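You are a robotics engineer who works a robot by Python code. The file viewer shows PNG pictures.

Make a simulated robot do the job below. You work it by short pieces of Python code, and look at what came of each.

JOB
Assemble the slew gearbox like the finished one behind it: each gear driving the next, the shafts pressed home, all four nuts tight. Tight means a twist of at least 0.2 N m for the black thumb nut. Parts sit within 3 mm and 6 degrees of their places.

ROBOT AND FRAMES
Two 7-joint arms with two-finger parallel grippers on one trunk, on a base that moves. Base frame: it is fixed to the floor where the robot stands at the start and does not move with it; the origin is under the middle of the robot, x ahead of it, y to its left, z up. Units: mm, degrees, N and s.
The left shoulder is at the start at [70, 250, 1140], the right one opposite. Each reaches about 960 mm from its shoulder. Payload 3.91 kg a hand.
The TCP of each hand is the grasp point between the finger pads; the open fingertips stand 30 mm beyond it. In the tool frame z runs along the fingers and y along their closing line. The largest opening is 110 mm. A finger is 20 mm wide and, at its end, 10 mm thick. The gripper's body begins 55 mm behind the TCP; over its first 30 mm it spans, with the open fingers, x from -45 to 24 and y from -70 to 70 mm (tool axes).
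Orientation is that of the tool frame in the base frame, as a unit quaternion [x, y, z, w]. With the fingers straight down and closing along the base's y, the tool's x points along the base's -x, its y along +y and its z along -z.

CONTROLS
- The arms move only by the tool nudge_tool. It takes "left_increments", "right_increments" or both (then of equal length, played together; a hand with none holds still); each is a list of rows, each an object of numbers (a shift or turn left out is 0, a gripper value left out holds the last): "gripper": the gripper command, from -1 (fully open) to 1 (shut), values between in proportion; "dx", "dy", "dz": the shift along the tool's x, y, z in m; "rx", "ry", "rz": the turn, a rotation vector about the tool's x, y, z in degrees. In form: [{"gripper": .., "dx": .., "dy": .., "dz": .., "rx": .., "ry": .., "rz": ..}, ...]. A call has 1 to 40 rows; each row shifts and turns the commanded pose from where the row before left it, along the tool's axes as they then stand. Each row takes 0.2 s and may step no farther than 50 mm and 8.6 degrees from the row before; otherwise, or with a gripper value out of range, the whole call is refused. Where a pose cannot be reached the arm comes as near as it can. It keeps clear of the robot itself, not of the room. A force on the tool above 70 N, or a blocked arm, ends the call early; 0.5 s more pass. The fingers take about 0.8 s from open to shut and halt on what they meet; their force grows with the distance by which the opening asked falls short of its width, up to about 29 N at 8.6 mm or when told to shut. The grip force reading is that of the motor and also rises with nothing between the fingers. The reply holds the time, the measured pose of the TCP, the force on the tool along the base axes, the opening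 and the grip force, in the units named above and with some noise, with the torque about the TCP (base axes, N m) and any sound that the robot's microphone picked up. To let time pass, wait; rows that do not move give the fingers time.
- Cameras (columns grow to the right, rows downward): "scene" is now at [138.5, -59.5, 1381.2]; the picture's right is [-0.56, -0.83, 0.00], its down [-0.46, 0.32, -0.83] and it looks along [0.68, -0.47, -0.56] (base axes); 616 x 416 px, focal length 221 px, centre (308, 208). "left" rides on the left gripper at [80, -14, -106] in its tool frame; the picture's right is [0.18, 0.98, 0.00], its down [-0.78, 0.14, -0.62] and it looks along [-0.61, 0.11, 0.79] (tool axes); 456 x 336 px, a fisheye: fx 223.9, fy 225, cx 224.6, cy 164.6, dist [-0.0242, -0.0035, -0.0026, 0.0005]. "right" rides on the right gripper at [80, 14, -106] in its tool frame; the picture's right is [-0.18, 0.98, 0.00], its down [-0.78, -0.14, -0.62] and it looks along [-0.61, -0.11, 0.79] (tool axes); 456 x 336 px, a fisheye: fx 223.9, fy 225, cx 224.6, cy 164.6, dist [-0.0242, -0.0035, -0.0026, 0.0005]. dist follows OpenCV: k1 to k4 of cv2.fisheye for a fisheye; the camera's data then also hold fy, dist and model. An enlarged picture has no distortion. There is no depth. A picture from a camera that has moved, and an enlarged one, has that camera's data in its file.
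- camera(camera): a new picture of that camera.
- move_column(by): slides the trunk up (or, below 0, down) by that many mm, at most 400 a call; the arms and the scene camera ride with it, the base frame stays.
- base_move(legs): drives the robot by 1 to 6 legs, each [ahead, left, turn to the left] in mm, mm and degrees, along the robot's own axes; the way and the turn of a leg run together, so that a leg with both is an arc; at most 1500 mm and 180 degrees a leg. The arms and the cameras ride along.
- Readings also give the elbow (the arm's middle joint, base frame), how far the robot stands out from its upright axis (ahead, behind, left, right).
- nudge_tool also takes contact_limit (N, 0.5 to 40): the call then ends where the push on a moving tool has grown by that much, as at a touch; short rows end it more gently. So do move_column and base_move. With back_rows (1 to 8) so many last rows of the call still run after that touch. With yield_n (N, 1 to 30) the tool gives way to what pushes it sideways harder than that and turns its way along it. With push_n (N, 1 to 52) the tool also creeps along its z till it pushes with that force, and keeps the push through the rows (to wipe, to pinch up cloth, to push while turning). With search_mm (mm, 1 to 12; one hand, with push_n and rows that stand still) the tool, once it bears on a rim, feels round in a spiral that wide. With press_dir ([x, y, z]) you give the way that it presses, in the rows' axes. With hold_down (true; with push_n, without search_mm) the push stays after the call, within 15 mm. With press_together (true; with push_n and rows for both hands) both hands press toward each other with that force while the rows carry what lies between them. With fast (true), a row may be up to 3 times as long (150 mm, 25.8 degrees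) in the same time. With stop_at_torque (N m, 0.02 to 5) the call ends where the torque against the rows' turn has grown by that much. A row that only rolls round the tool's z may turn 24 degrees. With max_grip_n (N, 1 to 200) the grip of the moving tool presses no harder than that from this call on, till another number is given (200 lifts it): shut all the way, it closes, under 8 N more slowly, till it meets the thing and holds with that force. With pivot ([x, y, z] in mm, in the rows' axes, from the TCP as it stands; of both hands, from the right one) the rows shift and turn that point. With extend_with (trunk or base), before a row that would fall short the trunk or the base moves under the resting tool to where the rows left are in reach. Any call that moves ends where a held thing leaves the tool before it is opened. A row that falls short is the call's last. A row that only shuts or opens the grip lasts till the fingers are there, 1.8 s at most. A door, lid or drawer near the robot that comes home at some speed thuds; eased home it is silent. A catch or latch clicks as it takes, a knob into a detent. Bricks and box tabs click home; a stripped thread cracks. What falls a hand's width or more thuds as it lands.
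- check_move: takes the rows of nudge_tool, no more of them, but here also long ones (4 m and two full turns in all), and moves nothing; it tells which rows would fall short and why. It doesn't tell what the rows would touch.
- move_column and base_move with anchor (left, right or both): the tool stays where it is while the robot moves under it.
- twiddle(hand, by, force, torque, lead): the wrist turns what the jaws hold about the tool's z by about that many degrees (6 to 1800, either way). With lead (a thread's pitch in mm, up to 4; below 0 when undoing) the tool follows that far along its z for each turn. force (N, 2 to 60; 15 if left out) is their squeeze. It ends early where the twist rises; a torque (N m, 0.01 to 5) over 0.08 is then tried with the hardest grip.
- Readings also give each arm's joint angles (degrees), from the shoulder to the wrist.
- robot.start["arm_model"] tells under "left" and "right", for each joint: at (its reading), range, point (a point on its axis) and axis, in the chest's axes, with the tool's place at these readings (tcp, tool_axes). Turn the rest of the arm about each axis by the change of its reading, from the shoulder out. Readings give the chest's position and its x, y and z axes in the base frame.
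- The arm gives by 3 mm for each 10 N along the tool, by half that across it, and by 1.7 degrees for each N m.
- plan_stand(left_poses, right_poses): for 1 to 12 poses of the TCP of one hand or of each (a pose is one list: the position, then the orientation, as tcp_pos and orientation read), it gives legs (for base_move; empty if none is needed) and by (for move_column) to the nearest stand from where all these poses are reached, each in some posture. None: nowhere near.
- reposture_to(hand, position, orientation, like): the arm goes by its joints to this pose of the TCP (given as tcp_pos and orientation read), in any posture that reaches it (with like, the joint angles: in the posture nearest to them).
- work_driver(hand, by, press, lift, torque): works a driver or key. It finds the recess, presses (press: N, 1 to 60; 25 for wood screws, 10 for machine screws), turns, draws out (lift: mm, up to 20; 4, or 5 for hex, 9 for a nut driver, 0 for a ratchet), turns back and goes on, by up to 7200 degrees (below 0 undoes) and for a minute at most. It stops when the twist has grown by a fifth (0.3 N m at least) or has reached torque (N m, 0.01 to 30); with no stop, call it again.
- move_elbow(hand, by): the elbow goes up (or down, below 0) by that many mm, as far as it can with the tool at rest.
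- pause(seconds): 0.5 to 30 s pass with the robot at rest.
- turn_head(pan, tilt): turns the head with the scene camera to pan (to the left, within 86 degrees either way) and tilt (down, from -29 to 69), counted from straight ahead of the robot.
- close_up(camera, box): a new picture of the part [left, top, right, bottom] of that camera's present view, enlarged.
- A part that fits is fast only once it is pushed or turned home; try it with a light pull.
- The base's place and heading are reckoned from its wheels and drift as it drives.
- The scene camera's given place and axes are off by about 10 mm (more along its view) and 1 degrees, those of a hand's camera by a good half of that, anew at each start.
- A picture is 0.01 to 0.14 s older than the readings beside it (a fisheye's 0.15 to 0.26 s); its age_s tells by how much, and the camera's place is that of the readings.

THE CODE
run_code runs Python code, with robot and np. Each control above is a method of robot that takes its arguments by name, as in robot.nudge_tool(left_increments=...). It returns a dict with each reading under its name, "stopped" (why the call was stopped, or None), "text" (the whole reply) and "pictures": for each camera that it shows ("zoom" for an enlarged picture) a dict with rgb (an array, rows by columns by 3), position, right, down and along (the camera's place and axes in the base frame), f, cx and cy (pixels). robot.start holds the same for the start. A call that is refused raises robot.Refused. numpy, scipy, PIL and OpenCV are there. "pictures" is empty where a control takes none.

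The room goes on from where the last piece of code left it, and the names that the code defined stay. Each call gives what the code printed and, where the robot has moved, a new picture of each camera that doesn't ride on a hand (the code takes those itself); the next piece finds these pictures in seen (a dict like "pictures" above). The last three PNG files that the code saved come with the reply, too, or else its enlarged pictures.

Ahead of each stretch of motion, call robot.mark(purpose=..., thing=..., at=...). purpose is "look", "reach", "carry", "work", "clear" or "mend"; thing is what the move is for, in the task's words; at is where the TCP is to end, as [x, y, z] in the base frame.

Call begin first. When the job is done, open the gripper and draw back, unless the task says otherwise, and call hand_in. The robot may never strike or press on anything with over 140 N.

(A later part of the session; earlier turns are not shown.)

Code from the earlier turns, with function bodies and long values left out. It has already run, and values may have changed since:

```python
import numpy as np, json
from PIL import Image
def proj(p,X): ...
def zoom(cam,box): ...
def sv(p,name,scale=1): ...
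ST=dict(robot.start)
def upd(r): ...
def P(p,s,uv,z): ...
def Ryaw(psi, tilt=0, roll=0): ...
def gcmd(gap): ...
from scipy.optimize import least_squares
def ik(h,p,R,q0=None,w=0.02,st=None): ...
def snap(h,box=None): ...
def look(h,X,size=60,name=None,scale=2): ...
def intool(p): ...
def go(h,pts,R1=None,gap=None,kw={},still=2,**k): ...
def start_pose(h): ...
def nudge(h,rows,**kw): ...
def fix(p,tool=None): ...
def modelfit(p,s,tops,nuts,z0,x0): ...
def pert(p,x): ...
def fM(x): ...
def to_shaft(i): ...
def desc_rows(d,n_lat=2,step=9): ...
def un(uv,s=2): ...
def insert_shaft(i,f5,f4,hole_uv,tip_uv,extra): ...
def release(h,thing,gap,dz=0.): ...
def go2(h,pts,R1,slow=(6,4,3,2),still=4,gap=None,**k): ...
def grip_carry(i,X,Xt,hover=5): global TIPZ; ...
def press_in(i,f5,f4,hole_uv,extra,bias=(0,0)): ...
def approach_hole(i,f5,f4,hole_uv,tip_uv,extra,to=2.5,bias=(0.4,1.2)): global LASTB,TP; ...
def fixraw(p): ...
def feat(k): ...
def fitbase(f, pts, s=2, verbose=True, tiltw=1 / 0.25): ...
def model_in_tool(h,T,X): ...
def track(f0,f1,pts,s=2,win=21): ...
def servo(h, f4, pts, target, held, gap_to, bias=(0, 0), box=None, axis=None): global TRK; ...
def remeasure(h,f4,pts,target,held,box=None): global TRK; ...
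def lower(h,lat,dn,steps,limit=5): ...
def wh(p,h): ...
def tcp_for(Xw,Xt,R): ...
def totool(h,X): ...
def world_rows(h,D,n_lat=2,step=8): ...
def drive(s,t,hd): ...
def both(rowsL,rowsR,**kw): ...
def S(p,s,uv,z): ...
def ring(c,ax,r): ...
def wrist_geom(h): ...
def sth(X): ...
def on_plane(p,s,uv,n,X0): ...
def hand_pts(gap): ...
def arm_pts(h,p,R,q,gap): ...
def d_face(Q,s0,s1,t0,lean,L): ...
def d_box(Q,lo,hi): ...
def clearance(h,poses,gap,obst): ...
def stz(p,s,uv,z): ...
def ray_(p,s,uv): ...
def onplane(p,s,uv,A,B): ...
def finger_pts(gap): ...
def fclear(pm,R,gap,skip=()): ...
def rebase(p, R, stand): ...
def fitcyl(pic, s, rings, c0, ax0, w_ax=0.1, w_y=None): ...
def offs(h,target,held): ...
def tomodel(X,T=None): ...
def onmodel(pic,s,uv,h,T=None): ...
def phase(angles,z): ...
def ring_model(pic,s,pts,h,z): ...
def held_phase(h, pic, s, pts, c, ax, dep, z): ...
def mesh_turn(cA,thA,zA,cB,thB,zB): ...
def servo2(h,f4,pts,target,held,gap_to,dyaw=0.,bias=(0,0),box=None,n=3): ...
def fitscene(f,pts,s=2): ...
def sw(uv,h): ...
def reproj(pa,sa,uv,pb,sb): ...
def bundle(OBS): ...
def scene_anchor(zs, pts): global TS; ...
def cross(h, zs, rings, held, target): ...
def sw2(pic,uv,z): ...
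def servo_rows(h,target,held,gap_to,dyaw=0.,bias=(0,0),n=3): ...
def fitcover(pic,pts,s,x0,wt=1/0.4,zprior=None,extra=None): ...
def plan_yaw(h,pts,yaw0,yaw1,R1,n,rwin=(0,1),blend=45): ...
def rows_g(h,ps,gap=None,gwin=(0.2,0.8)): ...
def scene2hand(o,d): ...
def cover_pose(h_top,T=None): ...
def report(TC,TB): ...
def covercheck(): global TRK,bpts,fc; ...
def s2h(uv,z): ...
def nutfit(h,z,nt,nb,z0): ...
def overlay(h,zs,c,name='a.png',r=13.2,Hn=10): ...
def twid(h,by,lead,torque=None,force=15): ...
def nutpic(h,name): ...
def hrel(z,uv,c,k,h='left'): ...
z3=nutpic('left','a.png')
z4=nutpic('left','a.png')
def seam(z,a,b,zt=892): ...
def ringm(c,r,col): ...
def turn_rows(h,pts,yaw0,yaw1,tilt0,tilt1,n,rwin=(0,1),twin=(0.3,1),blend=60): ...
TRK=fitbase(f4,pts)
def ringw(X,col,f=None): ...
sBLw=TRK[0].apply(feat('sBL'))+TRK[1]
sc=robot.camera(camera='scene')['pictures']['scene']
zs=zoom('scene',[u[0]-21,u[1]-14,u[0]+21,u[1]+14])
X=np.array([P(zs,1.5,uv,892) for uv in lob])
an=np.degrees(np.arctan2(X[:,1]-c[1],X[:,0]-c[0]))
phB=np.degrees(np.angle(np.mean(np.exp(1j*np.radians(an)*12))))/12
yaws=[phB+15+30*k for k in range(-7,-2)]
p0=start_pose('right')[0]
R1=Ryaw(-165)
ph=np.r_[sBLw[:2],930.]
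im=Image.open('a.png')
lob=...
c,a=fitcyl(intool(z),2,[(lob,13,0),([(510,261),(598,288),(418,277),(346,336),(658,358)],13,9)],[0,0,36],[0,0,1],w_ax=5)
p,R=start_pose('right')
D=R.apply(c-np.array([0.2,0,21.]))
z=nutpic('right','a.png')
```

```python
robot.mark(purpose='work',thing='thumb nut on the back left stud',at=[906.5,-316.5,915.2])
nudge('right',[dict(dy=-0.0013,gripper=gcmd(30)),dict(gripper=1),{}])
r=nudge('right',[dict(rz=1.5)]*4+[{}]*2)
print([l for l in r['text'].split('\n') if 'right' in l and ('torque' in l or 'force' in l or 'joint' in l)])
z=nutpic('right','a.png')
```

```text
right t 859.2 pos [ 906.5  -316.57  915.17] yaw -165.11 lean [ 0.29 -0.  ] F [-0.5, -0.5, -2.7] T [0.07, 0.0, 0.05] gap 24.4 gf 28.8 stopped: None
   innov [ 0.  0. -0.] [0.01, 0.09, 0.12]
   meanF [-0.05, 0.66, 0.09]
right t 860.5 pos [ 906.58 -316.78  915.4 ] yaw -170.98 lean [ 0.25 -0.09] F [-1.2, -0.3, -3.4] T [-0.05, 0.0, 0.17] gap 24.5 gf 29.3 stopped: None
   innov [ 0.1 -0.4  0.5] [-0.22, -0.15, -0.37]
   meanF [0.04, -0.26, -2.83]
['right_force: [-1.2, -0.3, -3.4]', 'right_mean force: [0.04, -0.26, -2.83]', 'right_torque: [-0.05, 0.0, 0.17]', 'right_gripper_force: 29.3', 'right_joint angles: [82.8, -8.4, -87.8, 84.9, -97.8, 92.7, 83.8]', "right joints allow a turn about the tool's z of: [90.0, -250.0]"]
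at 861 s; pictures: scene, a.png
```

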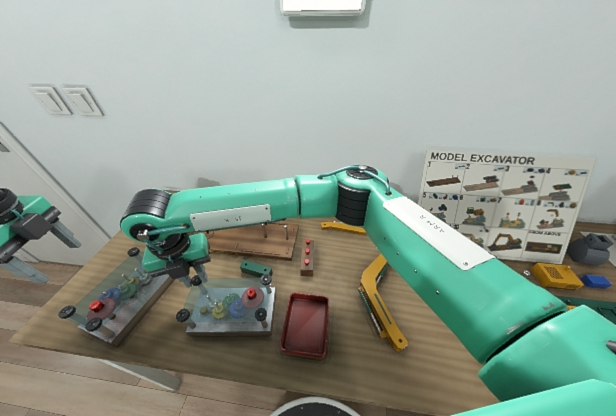

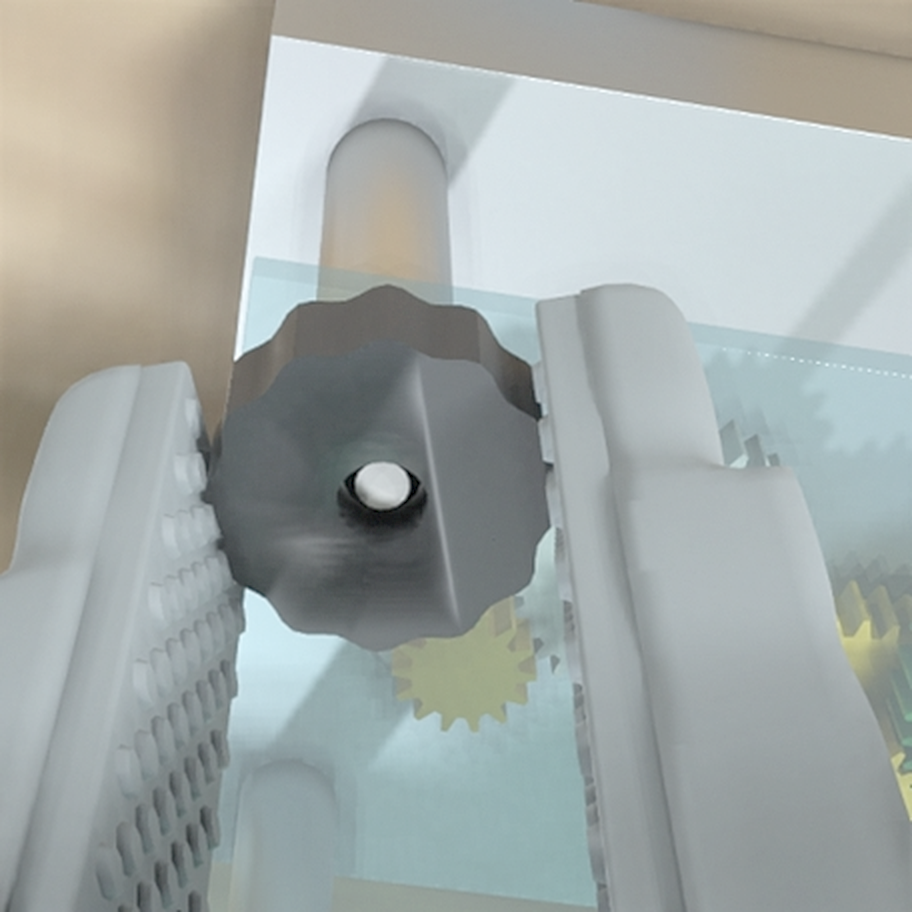

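```python
r=nudge('right',[dict(rz=1.5)]*14+[{}]*2)
print([l for l in r['text'].split('\n') if 'right' in l and ('torque' in l or 'force' in l or 'joint' in l)])
z=nutpic('right','a.png')
```

```text
right t 863.8 pos [ 906.1  -316.95  915.56] yaw 168.09 lean [ 0.26 -0.03] F [1.0, 1.6, -2.5] T [0.11, -0.06, 0.24] gap 24.5 gf 28.7 stopped: None
   innov [-1.  -0.3  0.3] [0.17, -0.01, -0.21]
   meanF [1.28, 2.37, -2.32]
['right_force: [1.0, 1.6, -2.5]', 'right_mean force: [1.28, 2.37, -2.32]', 'right_torque: [0.11, -0.06, 0.24]', 'right_gripper_force: 28.7', 'right_joint angles: [82.2, -8.3, -87.1, 85.3, -98.5, 93.2, 104.9]', "right joints allow a turn about the tool's z of: [70.0, -270.0]"]
at 864 s; pictures: scene, a.png
```

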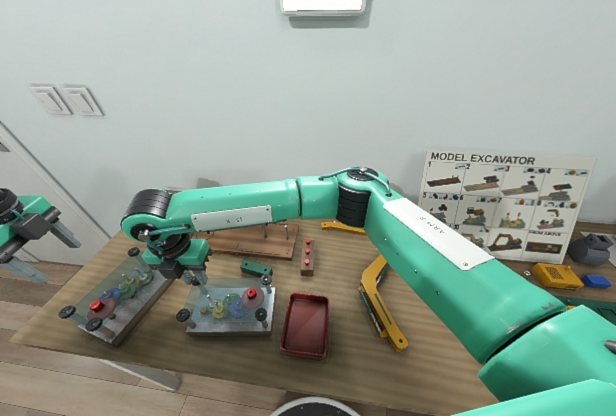

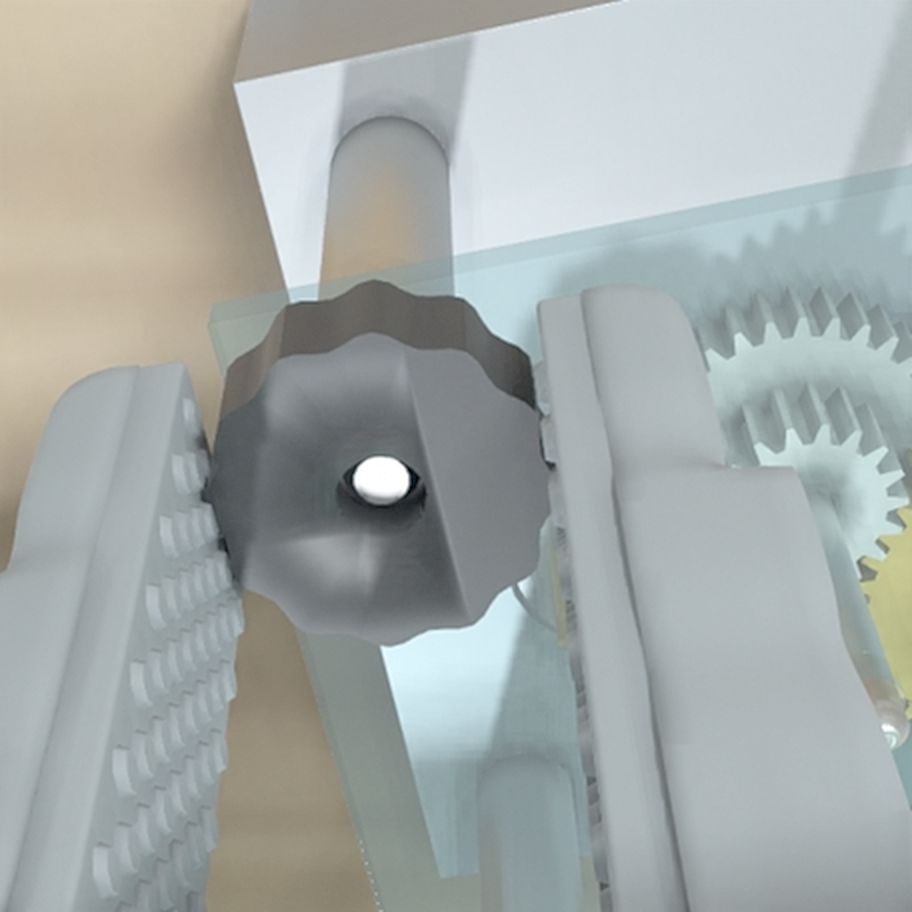

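```python
for k,v in list(globals().items()):
    if isinstance(v,dict) and 'rgb' in v and 'position' in v:
        pos=np.array(v['position'],float)
        if 700<pos[0]<1100 and -450<pos[1]<-100 and pos[2]<1200: print(k,np.round(pos),v.get('hand'),v['rgb'].shape,round(float(v['f'])))
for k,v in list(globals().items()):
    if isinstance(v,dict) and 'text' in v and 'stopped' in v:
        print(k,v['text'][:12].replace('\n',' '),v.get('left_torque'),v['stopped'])
Ts=[]
for i in range(3):
    rr=robot.camera(camera='right'); print([k for k in rr.keys()][:8]); break
```

```text
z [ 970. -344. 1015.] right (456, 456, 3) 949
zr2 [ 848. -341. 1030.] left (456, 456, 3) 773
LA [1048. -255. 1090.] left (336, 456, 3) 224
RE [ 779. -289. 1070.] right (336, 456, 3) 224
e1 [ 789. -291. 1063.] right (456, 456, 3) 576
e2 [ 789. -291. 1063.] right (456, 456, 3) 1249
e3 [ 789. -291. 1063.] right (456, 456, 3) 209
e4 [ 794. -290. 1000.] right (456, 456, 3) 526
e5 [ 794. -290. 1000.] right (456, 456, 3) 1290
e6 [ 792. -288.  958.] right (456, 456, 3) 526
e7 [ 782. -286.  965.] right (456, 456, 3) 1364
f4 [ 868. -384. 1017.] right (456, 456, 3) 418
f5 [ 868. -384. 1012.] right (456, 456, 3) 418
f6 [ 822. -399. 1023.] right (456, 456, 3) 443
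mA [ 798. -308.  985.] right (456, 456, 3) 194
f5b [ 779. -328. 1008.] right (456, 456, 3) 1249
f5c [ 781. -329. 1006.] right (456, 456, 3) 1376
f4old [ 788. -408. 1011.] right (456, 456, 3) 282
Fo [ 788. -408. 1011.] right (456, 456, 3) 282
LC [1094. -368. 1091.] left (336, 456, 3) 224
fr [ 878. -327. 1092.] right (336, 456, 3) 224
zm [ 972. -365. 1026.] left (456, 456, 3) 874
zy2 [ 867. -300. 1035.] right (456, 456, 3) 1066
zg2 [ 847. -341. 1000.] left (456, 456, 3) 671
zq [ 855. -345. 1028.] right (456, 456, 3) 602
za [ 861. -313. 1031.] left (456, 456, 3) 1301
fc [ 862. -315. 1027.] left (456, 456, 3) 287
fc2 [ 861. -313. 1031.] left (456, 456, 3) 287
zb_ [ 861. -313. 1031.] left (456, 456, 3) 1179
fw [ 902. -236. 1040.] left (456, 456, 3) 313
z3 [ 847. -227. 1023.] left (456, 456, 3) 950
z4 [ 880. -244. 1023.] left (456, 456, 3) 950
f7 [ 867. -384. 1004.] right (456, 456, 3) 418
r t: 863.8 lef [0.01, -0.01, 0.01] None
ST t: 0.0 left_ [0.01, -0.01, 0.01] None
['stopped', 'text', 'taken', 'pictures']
at 864 s; pictures: none, as the robot has not moved
```

```python
ims=[Image.fromarray((255*(np.array(Image.fromarray(p['rgb']).resize((700,700),Image.LANCZOS))/255.)**0.6).astype(np.uint8)) for p in (z3,z4)]
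im=Image.new('RGB',(1400,700)); [im.paste(i,(700*k,0)) for k,i in enumerate(ims)]; im.save('a.png')
print({k:(v if not hasattr(v,'shape') else v.shape) for k,v in z4.items()})
sFLw=TRK[0].apply(feat('sFL'))+TRK[1]; print(sFLw)
zf=look('right',(sFLw+[0,0,2])[None],size=70); im=Image.fromarray(zf['rgb']).resize((912,912),Image.LANCZOS); Image.fromarray((255*(np.array(im)/255.)**0.6).astype(np.uint8)).save('b.png')
u=proj(sc,sFLw[None])[0]; zs=zoom('scene',[u[0]-21,u[1]-14,u[0]+21,u[1]+14]); sv(zs,'c.png',1.5)
```

```text
{'position': (3,), 'right': (3,), 'down': (3,), 'along': (3,), 'f': 949.8, 'cx': 225.8, 'cy': 386.6, 'age_s': 0.186, 'rgb': (456, 456, 3), 'hand': 'left', 'raw': {'position': array([ 880.8, -243.4, 1020.3]), 'right': array([ 0.8, -0.6, -0. ]), 'down': array([-0.5, -0.6,  0.6]), 'along': array([-0.4, -0.5, -0.8]), 'f': 949.8, 'cx': 225.8, 'cy': 386.6, 'age_s': 0.186, 'rgb': array([[[111, 102,  78],
        [111, 102,  77],
        [110, 101,  76],
        ...,
        [216, 231, 237],
        [216, 230, 237],
        [220, 233, 240]],

       [[112, 103,  79],
        [112, 103,  78],
        [112, 102,  77],
        ...,
        [215, 229, 236],
        [214, 229, 236],
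        [216, 231, 238]],

       [[115, 104,  81],
        [111, 101,  78],
        [112, 101,  78],
        ...,
        [215, 229, 236],
        [213, 227, 234],
        [211, 225, 231]],

       ...,

       [[ 92, 101, 103],
        [ 93, 102, 103],
        [ 93, 102, 103],
        ...,
        [ 91, 101, 103],
        [ 93, 103, 105],
        [ 95, 105, 107]],

       [[ 91, 100, 101],
        [ 92, 101, 102],
        [ 91, 100, 101],
        ...,
        [ 91, 102, 103],
        [ 95, 105, 106],
        [ 95, 104, 107]],

       [[ 93, 101, 102],
        [ 92, 101, 102],
        [ 92, 101, 103],
        ...,
        [ 90, 100, 101],
        [ 94, 104, 105],
        [ 94, 102, 105]]], shape=(456, 456, 3), dtype=uint8), 'hand': 'left'}}
[ 826.  -302.3  890.3]
at 864 s; pictures: a.png, b.png, c.png
```

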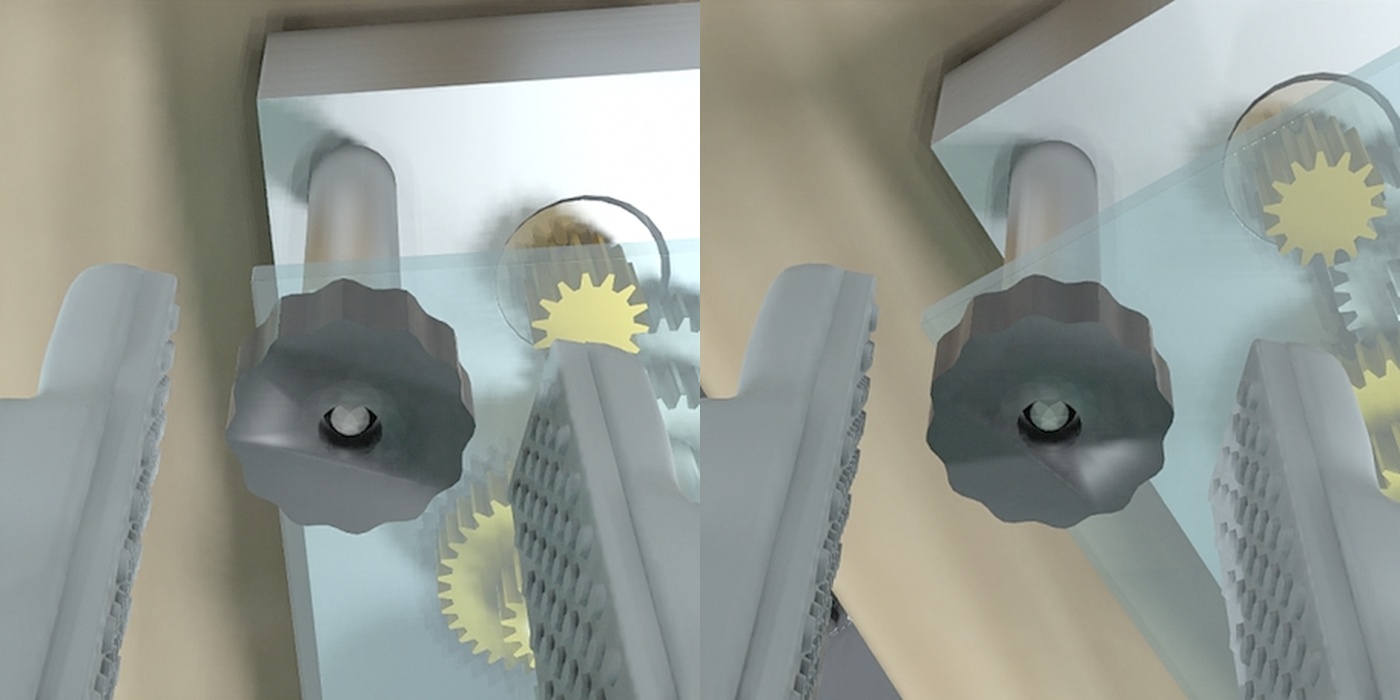

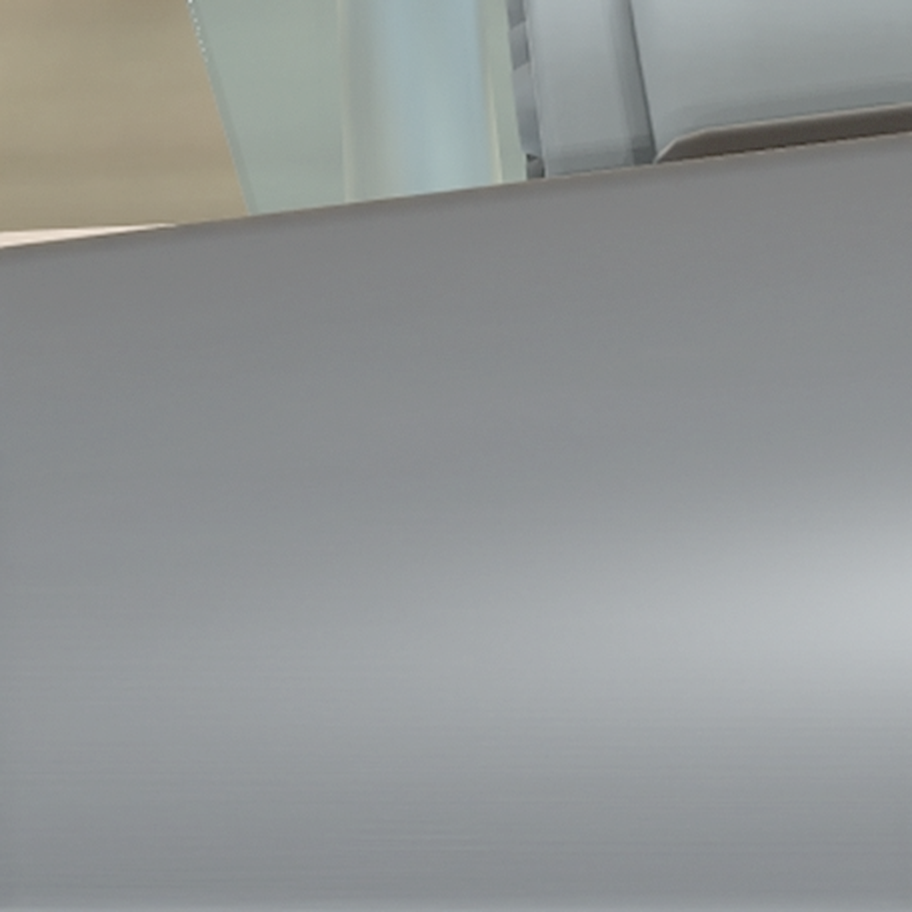

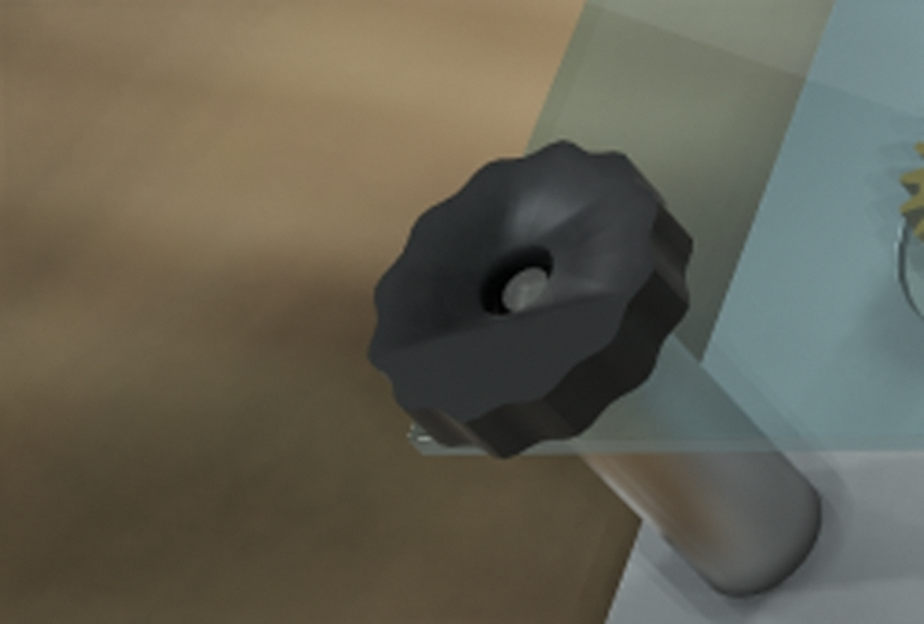

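```python
lob=[(562,141),(622,154),(657,202),(543,398),(463,424),(402,408),(368,355),(376,292),(417,220),(487,164)]
X=np.array([P(zs,1.5,uv,892) for uv in lob]); 
cc=least_squares(lambda c:np.linalg.norm(X[:,:2]-c[:2],axis=1)-c[2],np.r_[X.mean(0)[:2],13]).x
an=np.degrees(np.arctan2(X[:,1]-cc[1],X[:,0]-cc[0])); phF=np.degrees(np.angle(np.mean(np.exp(1j*np.radians(an)*12))))/12; print(cc,np.round(an%30,1),phF)
y1=min([phF+15+30*k for k in range(-8,-3)],key=lambda y:abs(y+170)); print(y1)
release('right','thumb nut on the back left stud',37)
p0=start_pose('right')[0]; R1=Ryaw(y1); tg=sFLw[:2]+[1.3,-1.2]; ph=np.r_[tg,930.]
robot.mark(purpose='reach',thing='thumb nut on the front left stud',at=[float(tg[0]),float(tg[1]),915.])
r=go('right',[p0+[0,0,28],np.r_[ph[:2],944],ph],R1,still=4,blend=16,step=22,rwin=(0.15,0.85))
print(ST['right_joint angles'])
z=look('right',(sFLw+[0,0,2])[None],size=90,name='a.png')
im=Image.open('a.png'); Image.fromarray((255*(np.array(im)/255.)**0.6).astype(np.uint8)).save('a.png')
```

```text
[ 827.4 -306.7   13. ] [24.2 25.6 24.4 23.4 22.8 24.2 22.4 25.4 24.8 23.9] -5.885917664508756
-170.88591766450875
right t 865.4 pos [ 906.29 -317.48  915.87] yaw 167.95 lean [ 0.24 -0.02] F [0.1, -0.6, -0.2] T [-0.01, -0.03, 0.0] gap 36.8 gf 0.0 stopped: None
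   innov [ 0.4 -1.   0.6] [0.0, -0.06, 0.41]
   meanF [0.35, 0.42, -0.96]
right t 868.2 pos [ 826.44 -304.06  930.42] yaw -171.03 lean [ 0.   -0.03] F [0.0, 0.5, 0.1] T [0.0, 0.0, 0.0] gap 36.8 gf 0.1 stopped: None
   innov [-1.8 -1.1  0.8] [-0.07, -0.01, 0.4]
   meanF [0.06, 0.14, 0.11]
[83.3, -11.4, -87.5, 93.7, -96.5, 94.3, 96.0]
at 868 s; pictures: scene, a.png
```

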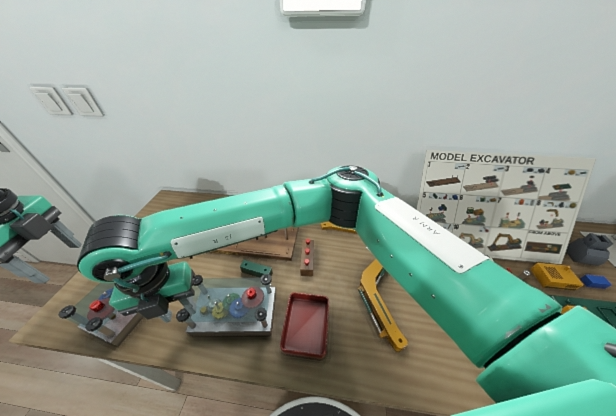

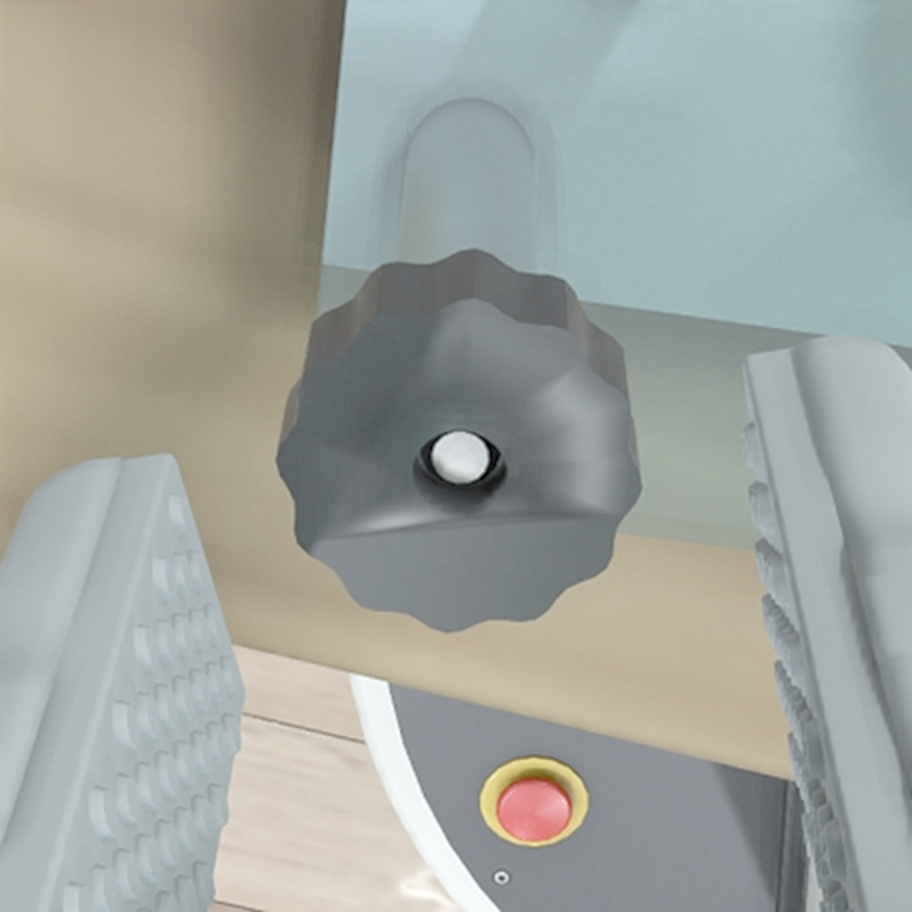

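```python
lob=[(472,298),(560,325),(624,393),(642,478),(613,560),(540,617),(450,632),(361,606),(297,541),(276,457),(302,374),(380,314)]
c,a=fitcyl(intool(z),2,[(lob,13,0),([(472,249),(562,278),(382,264),(312,322),(622,348)],13,9)],[0,0,36],[0,0,1],w_ax=5)
p,R=start_pose('right'); D=R.apply(c-np.array([0.2,0,21.])); print('world top',p+R.apply(c),D)
nudge('right',world_rows('right',D,step=6)+[{}]*3)
z=nutpic('right','a.png')
```

```text
top [1.63, -1.26, 36.3] axis [-0.002, -0.0, 1.0] dtilt [ 0.  -0.1] rms mm 0.048
world top [ 827.9 -302.6  894.1] [  1.2   1.5 -15.3]
right t 869.7 pos [ 827.61 -302.16  914.88] yaw -171.11 lean [ 0.   -0.03] F [-0.6, 0.2, 0.0] T [-0.01, 0.03, 0.01] gap 36.8 gf 0.0 stopped: None
   innov [-0.1  0.9 -0.5] [-0.01, -0.0, 0.25]
   meanF [0.28, 0.06, -0.21]
at 870 s; pictures: scene, a.png
```

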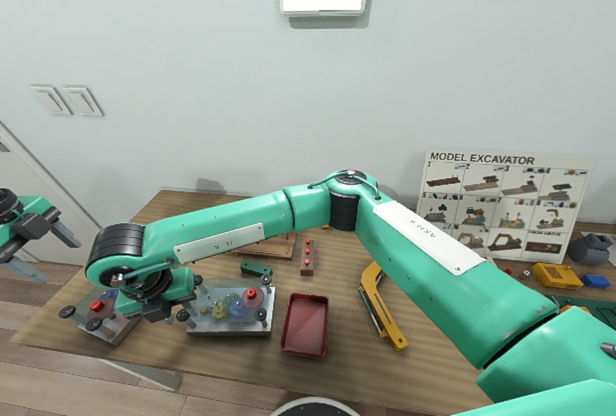

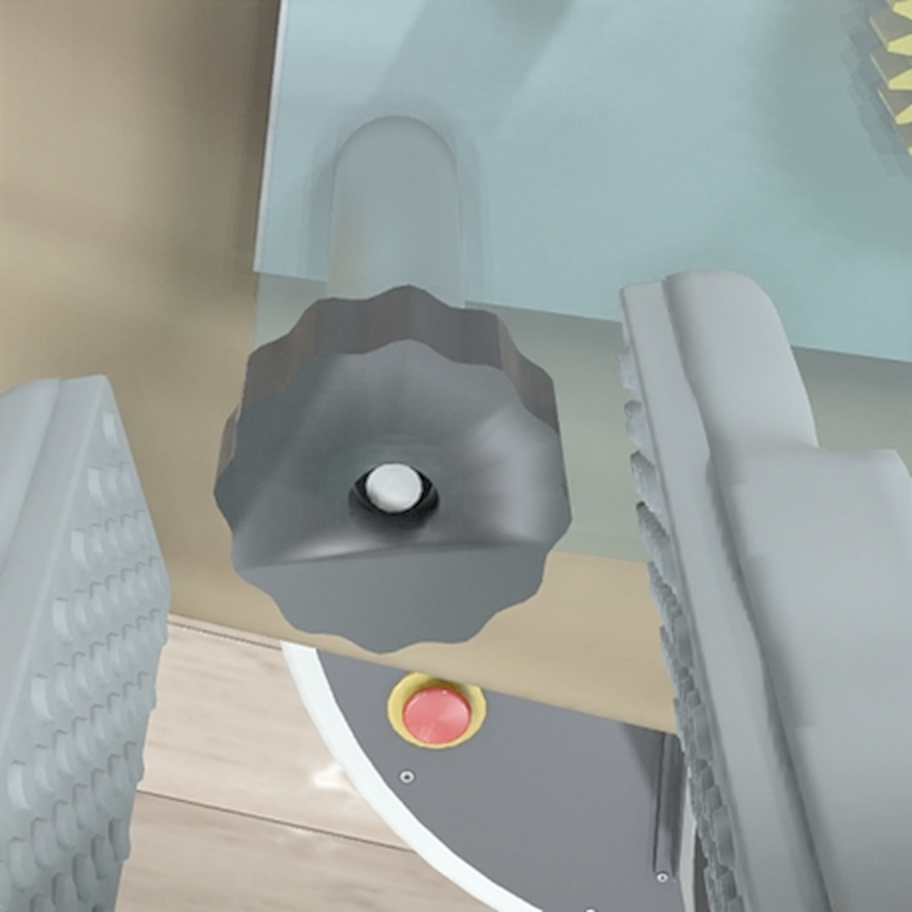

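```python
robot.mark(purpose='work',thing='thumb nut on the front left stud',at=[827.7,-302.8,914.9])
nudge('right',[dict(dy=0.0007,gripper=gcmd(30)),dict(gripper=1),{}])
r=nudge('right',[dict(rz=1.5)]*4+[{}]*2)
print([l for l in r['text'].split('\n') if 'right' in l and ('torque' in l or 'force' in l or 'joint' in l)])
z=nutpic('right','a.png')
```

```text
right t 870.9 pos [ 827.84 -303.09  914.73] yaw -171.06 lean [-0.01 -0.05] F [0.6, 0.6, -1.0] T [-0.04, -0.02, -0.01] gap 24.2 gf 28.8 stopped: None
   innov [ 0.2 -0.5 -0.3] [-0.05, -0.03, -0.17]
   meanF [0.62, 0.04, -0.12]
right t 872.2 pos [ 828.26 -303.39  914.62] yaw -176.84 lean [ 0.02 -0.12] F [2.3, -4.9, -0.5] T [0.03, -0.08, 0.21] gap 24.3 gf 29.3 stopped: None
   innov [ 0.9 -0.6 -0.2] [-0.2, 0.05, -0.62]
   meanF [2.54, -3.95, -0.12]
['right_force: [2.3, -4.9, -0.5]', 'right_mean force: [2.54, -3.95, -0.12]', 'right_torque: [0.03, -0.08, 0.21]', 'right_gripper_force: 29.3', 'right_joint angles: [82.1, -11.6, -88.8, 92.9, -97.8, 93.4, 100.7]', "right joints allow a turn about the tool's z of: [80.0, -270.0]"]
at 872 s; pictures: scene, a.png
```

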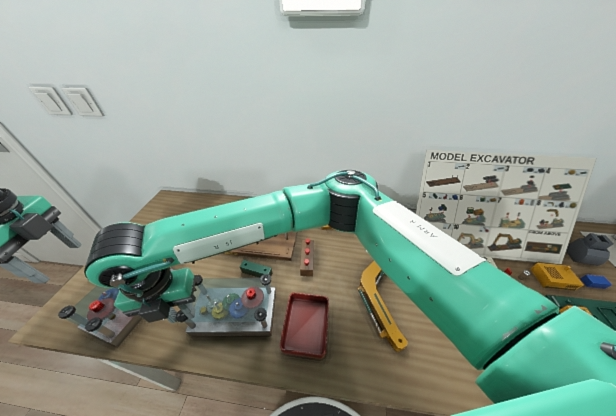

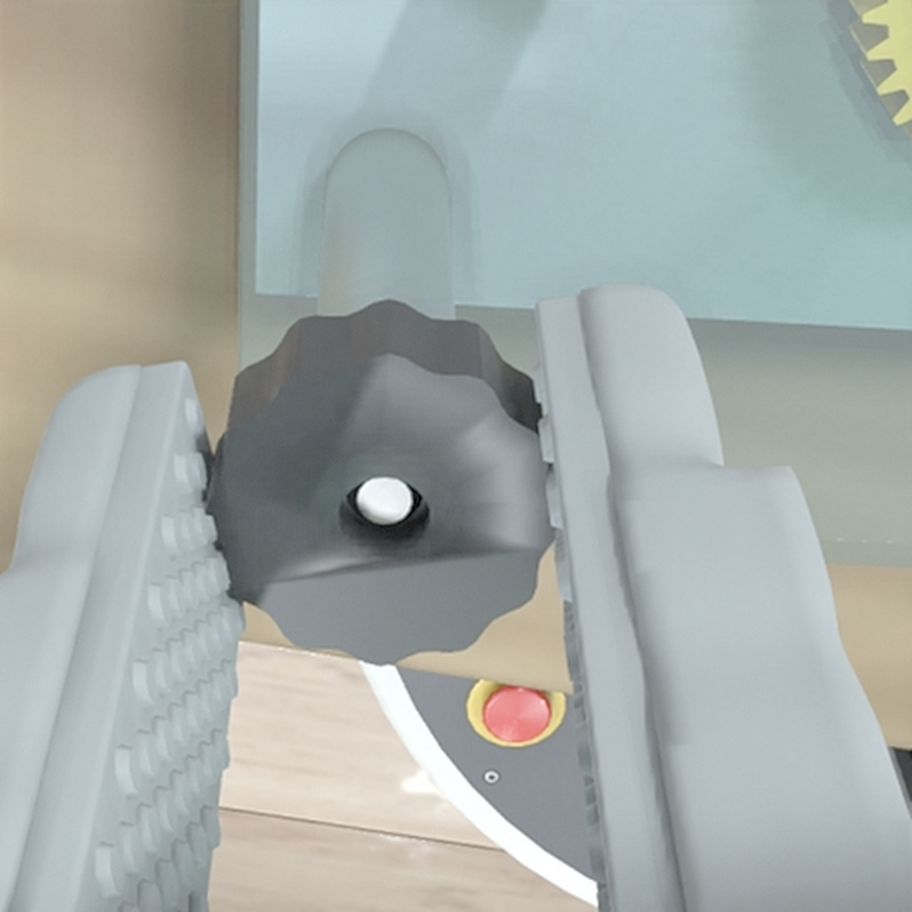

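```python
r=nudge('right',[dict(rz=1.5)]*9+[{}]*2)
print([l for l in r['text'].split('\n') if 'right' in l and ('torque' in l or 'force' in l or 'joint' in l)])
z=nutpic('right','a.png')
```

```text
right t 874.5 pos [ 827.83 -303.25  914.55] yaw 169.78 lean [ 0.1  -0.12] F [0.2, -0.5, -0.6] T [-0.02, -0.02, 0.18] gap 24.5 gf 28.2 stopped: None
   innov [-0.9  0.3 -0.1] [0.04, 0.23, -0.33]
   meanF [0.13, -0.97, 0.31]
['right_force: [0.2, -0.5, -0.6]', 'right_mean force: [0.13, -0.97, 0.31]', 'right_torque: [-0.02, -0.02, 0.18]', 'right_gripper_force: 28.2', 'right_joint angles: [81.6, -11.5, -88.5, 93.2, -98.4, 93.8, 114.4]', "right joints allow a turn about the tool's z of: [60.0, -280.0]"]
at 875 s; pictures: scene, a.png
```

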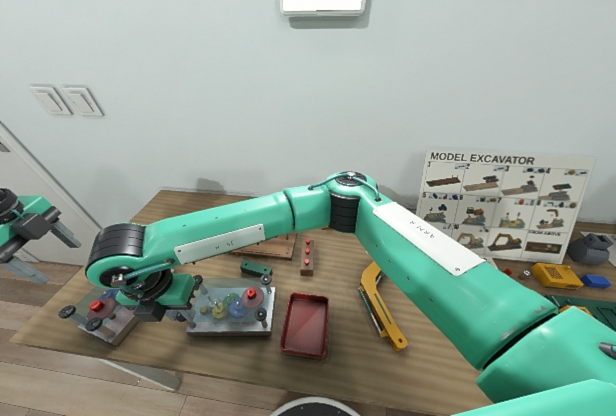

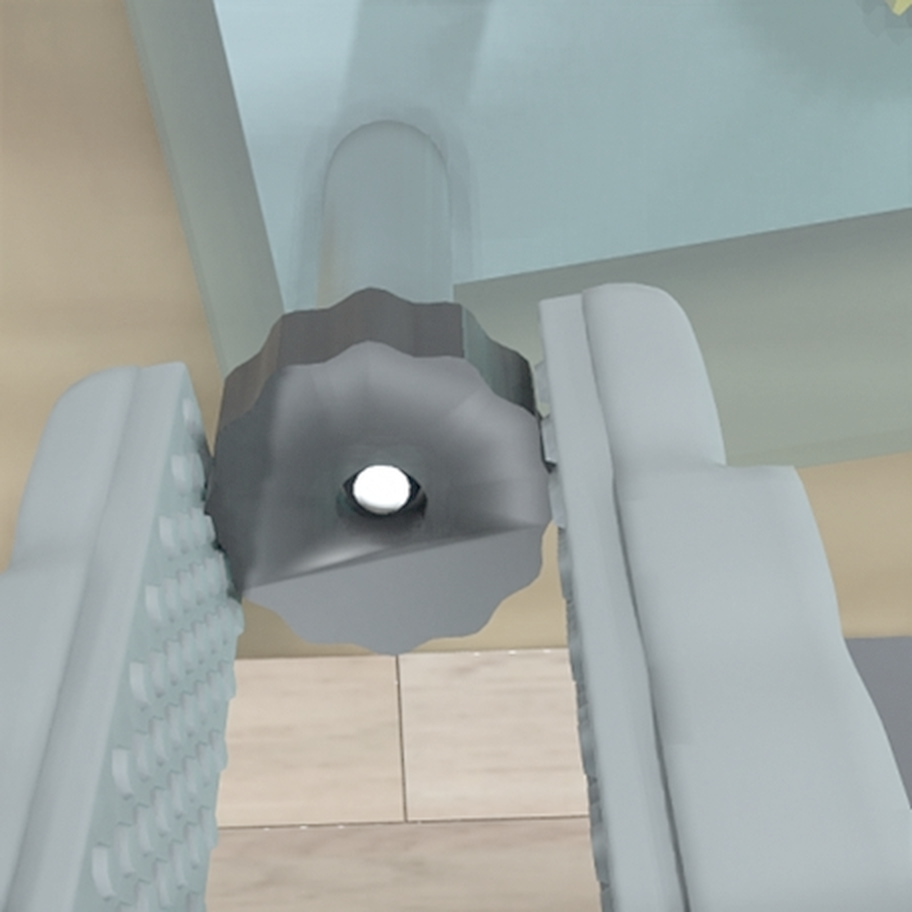

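```python
r=nudge('right',[dict(rz=3)]*6+[dict(rz=1.5)]*4+[{}]*1)
Ts=[ST['right_torque'][2]]
for i in range(3):
    rr=upd(robot.pause(seconds=0.5)); Ts.append(rr['right_torque'][2])
print(Ts)
z=nutpic('right','a.png')
```

```text
right t 876.8 pos [ 827.62 -303.24  914.58] yaw 145.94 lean [ 0.   -0.11] F [-1.4, -0.5, -0.1] T [-0.01, -0.06, 0.27] gap 24.3 gf 28.8 stopped: None
   innov [-0.4  0.   0.1] [-0.12, -0.26, -0.46]
[0.27, 0.12, 0.1, 0.1]
at 878 s; pictures: scene, a.png
```

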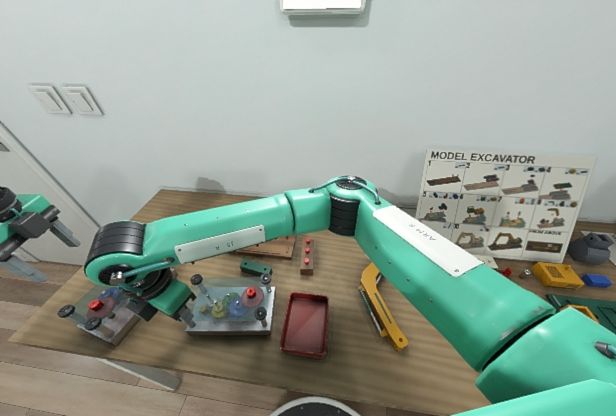

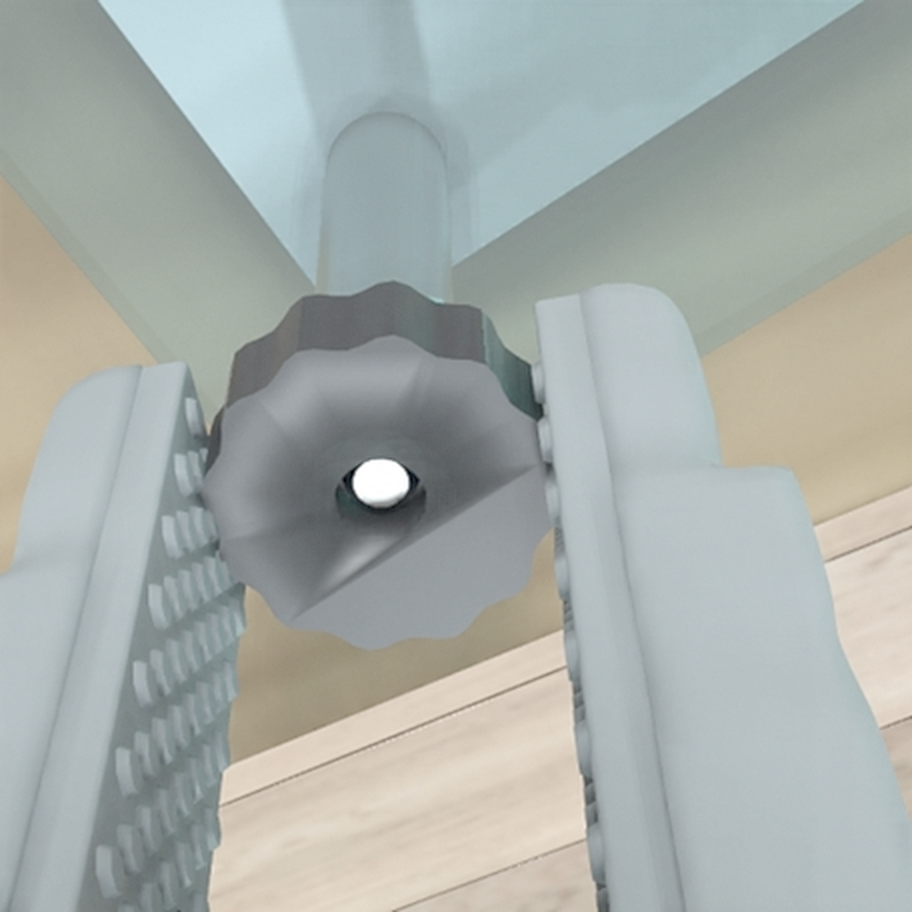

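```python
release('right','thumb nut on the front left stud',38)
p0=start_pose('right')[0]; pe=np.array([880.,-620.,1060.])
robot.mark(purpose='clear',thing='slew gearbox',at=[float(v) for v in pe])
r=go('right',[p0+[0,0,90],pe],Ryaw(-150),gap=100,gwin=(0.2,0.7),still=3,rwin=(0.12,1))
print(ST['right_joint angles'])
zs=zoom('scene',[170,262,290,344]); sv(zs,'a.png',2)
zr=zoom('scene',[52,242,186,350]); sv(zr,'b.png',2)
```

```text
right t 879.1 pos [ 827.88 -303.03  914.81] yaw 145.70 lean [-0.08 -0.07] F [-0.7, -0.1, -0.4] T [-0.02, 0.02, 0.01] gap 38.3 gf 0.0 stopped: None
   innov [0.5 0.4 0.5] [-0.05, -0.25, 0.67]
   meanF [-1.53, -0.16, -0.26]
right t 882.2 pos [ 879.08 -619.69 1060.35] yaw -150.10 lean [0.04 0.02] F [0.4, 0.4, -0.6] T [0.0, -0.03, -0.03] gap 100.3 gf 0.0 stopped: None
   innov [-1.8  0.6  0.7] [-0.01, 0.12, 0.27]
   meanF [0.27, -0.4, 0.09]
[95.9, 35.4, -77.7, 122.6, -77.5, 100.3, 59.1]
at 882 s; pictures: scene, a.png, b.png
```

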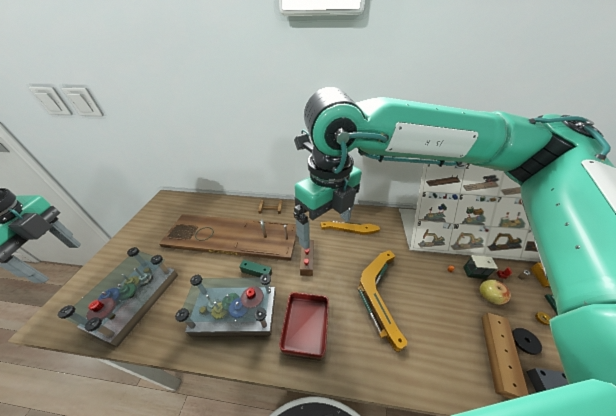

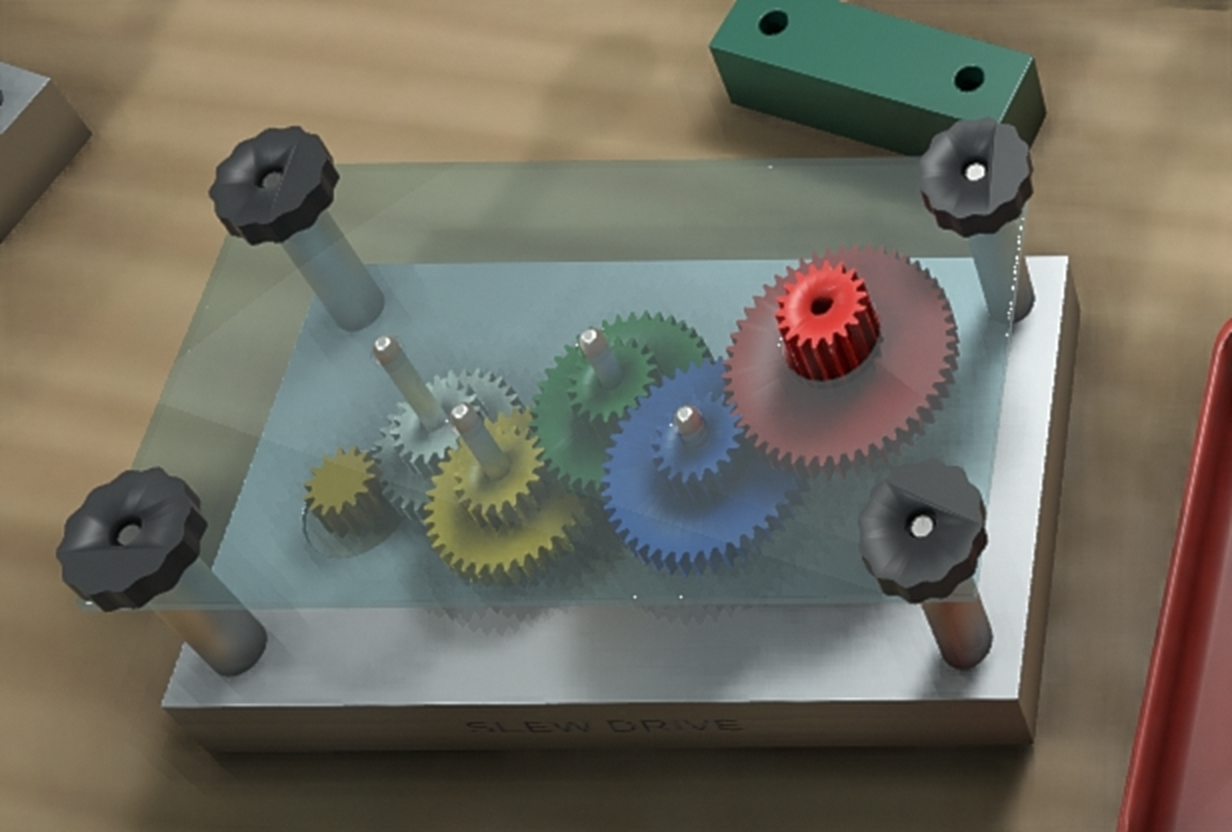

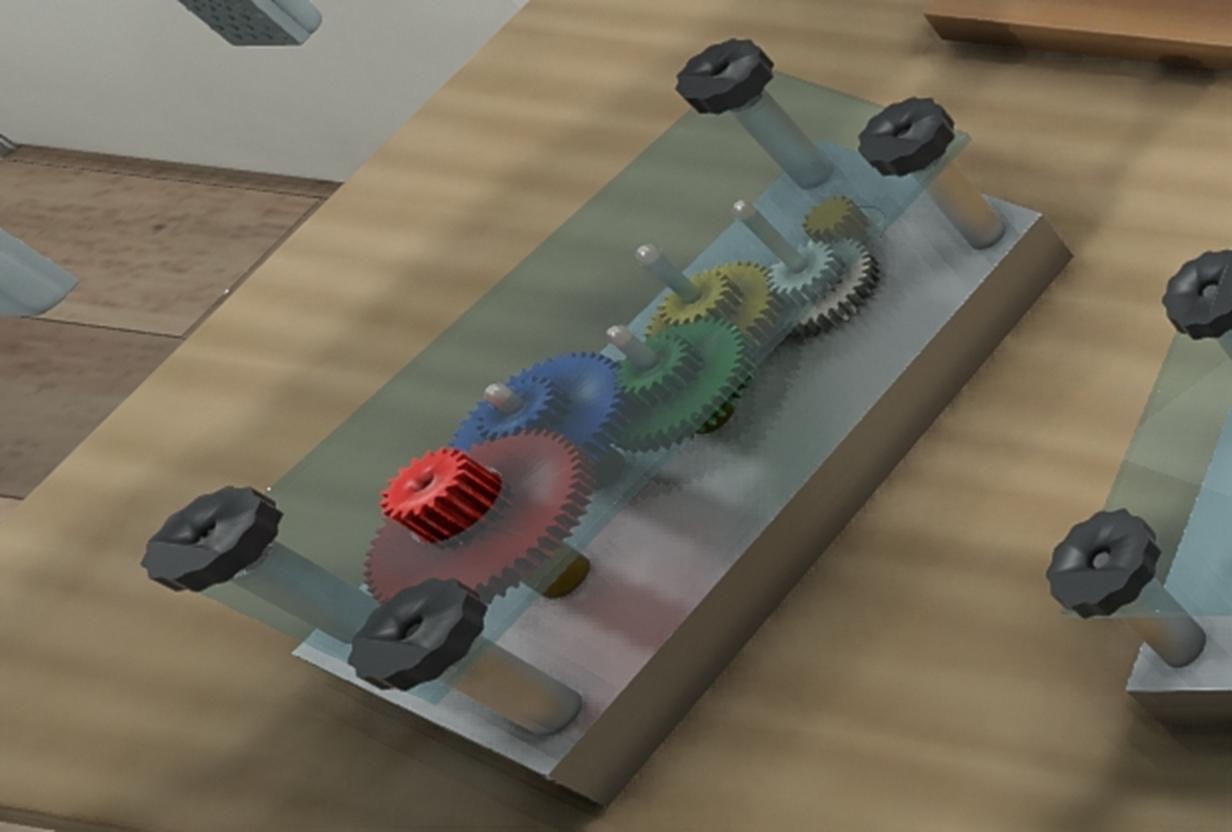

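```python
pts={'t1':(383,343),'t2':(459,411),'t3':(590,337),'t4':(686,414),'q5':(822,305),'sFL':(128,533),'sBL':(272,181),'sBR':(976,172),'sFR':(922,525),'cFL':(162,706),'cFR':(1018,700),'cBR':(1068,257)}
T=fitscene(zs,pts)
def hgt(xy,uv):
    s_=least_squares(lambda h:(proj(zs,(T[0].apply(np.r_[xy,h[0]])+T[1])[None])[0]-un(uv,2)),[55.]); return round(float(s_.x[0]),1),round(float(np.linalg.norm(s_.fun))*2,1)
for k in ['t1','t2','t3','t4','q5','sFL','sBL','sBR','sFR']: print(k,feat(k)[2],hgt(feat(k)[:2],pts[k]))
f=fix(snap('left')); sv(f,'c.png',2)
Xc=TRK[0].apply([-3,-67,30])+TRK[1]; zl=look('left',Xc[None],size=120,name='a.png')
```

```text
base [856.22, -329.17, 828.46, -0.18, -0.8, -0.09] px res [0.7 1.6 1.9 1.3 1.2 2.6 0.7 0.7 1.5 1.1 1.  0.5]
t1 56.2 (56.0, 0.5)
t2 56.2 (56.3, 1.6)
t3 56.2 (55.4, 0.6)
t4 56.2 (55.7, 0.0)
q5 66.0 (65.5, 0.0)
sFL 61.91665947063608 (62.9, 0.2)
sBL 61.91665947063608 (62.1, 0.3)
sBR 61.91665947063608 (62.2, 0.4)
sFR 61.91665947063608 (62.6, 0.5)
at 882 s; pictures: c.png, a.png
```

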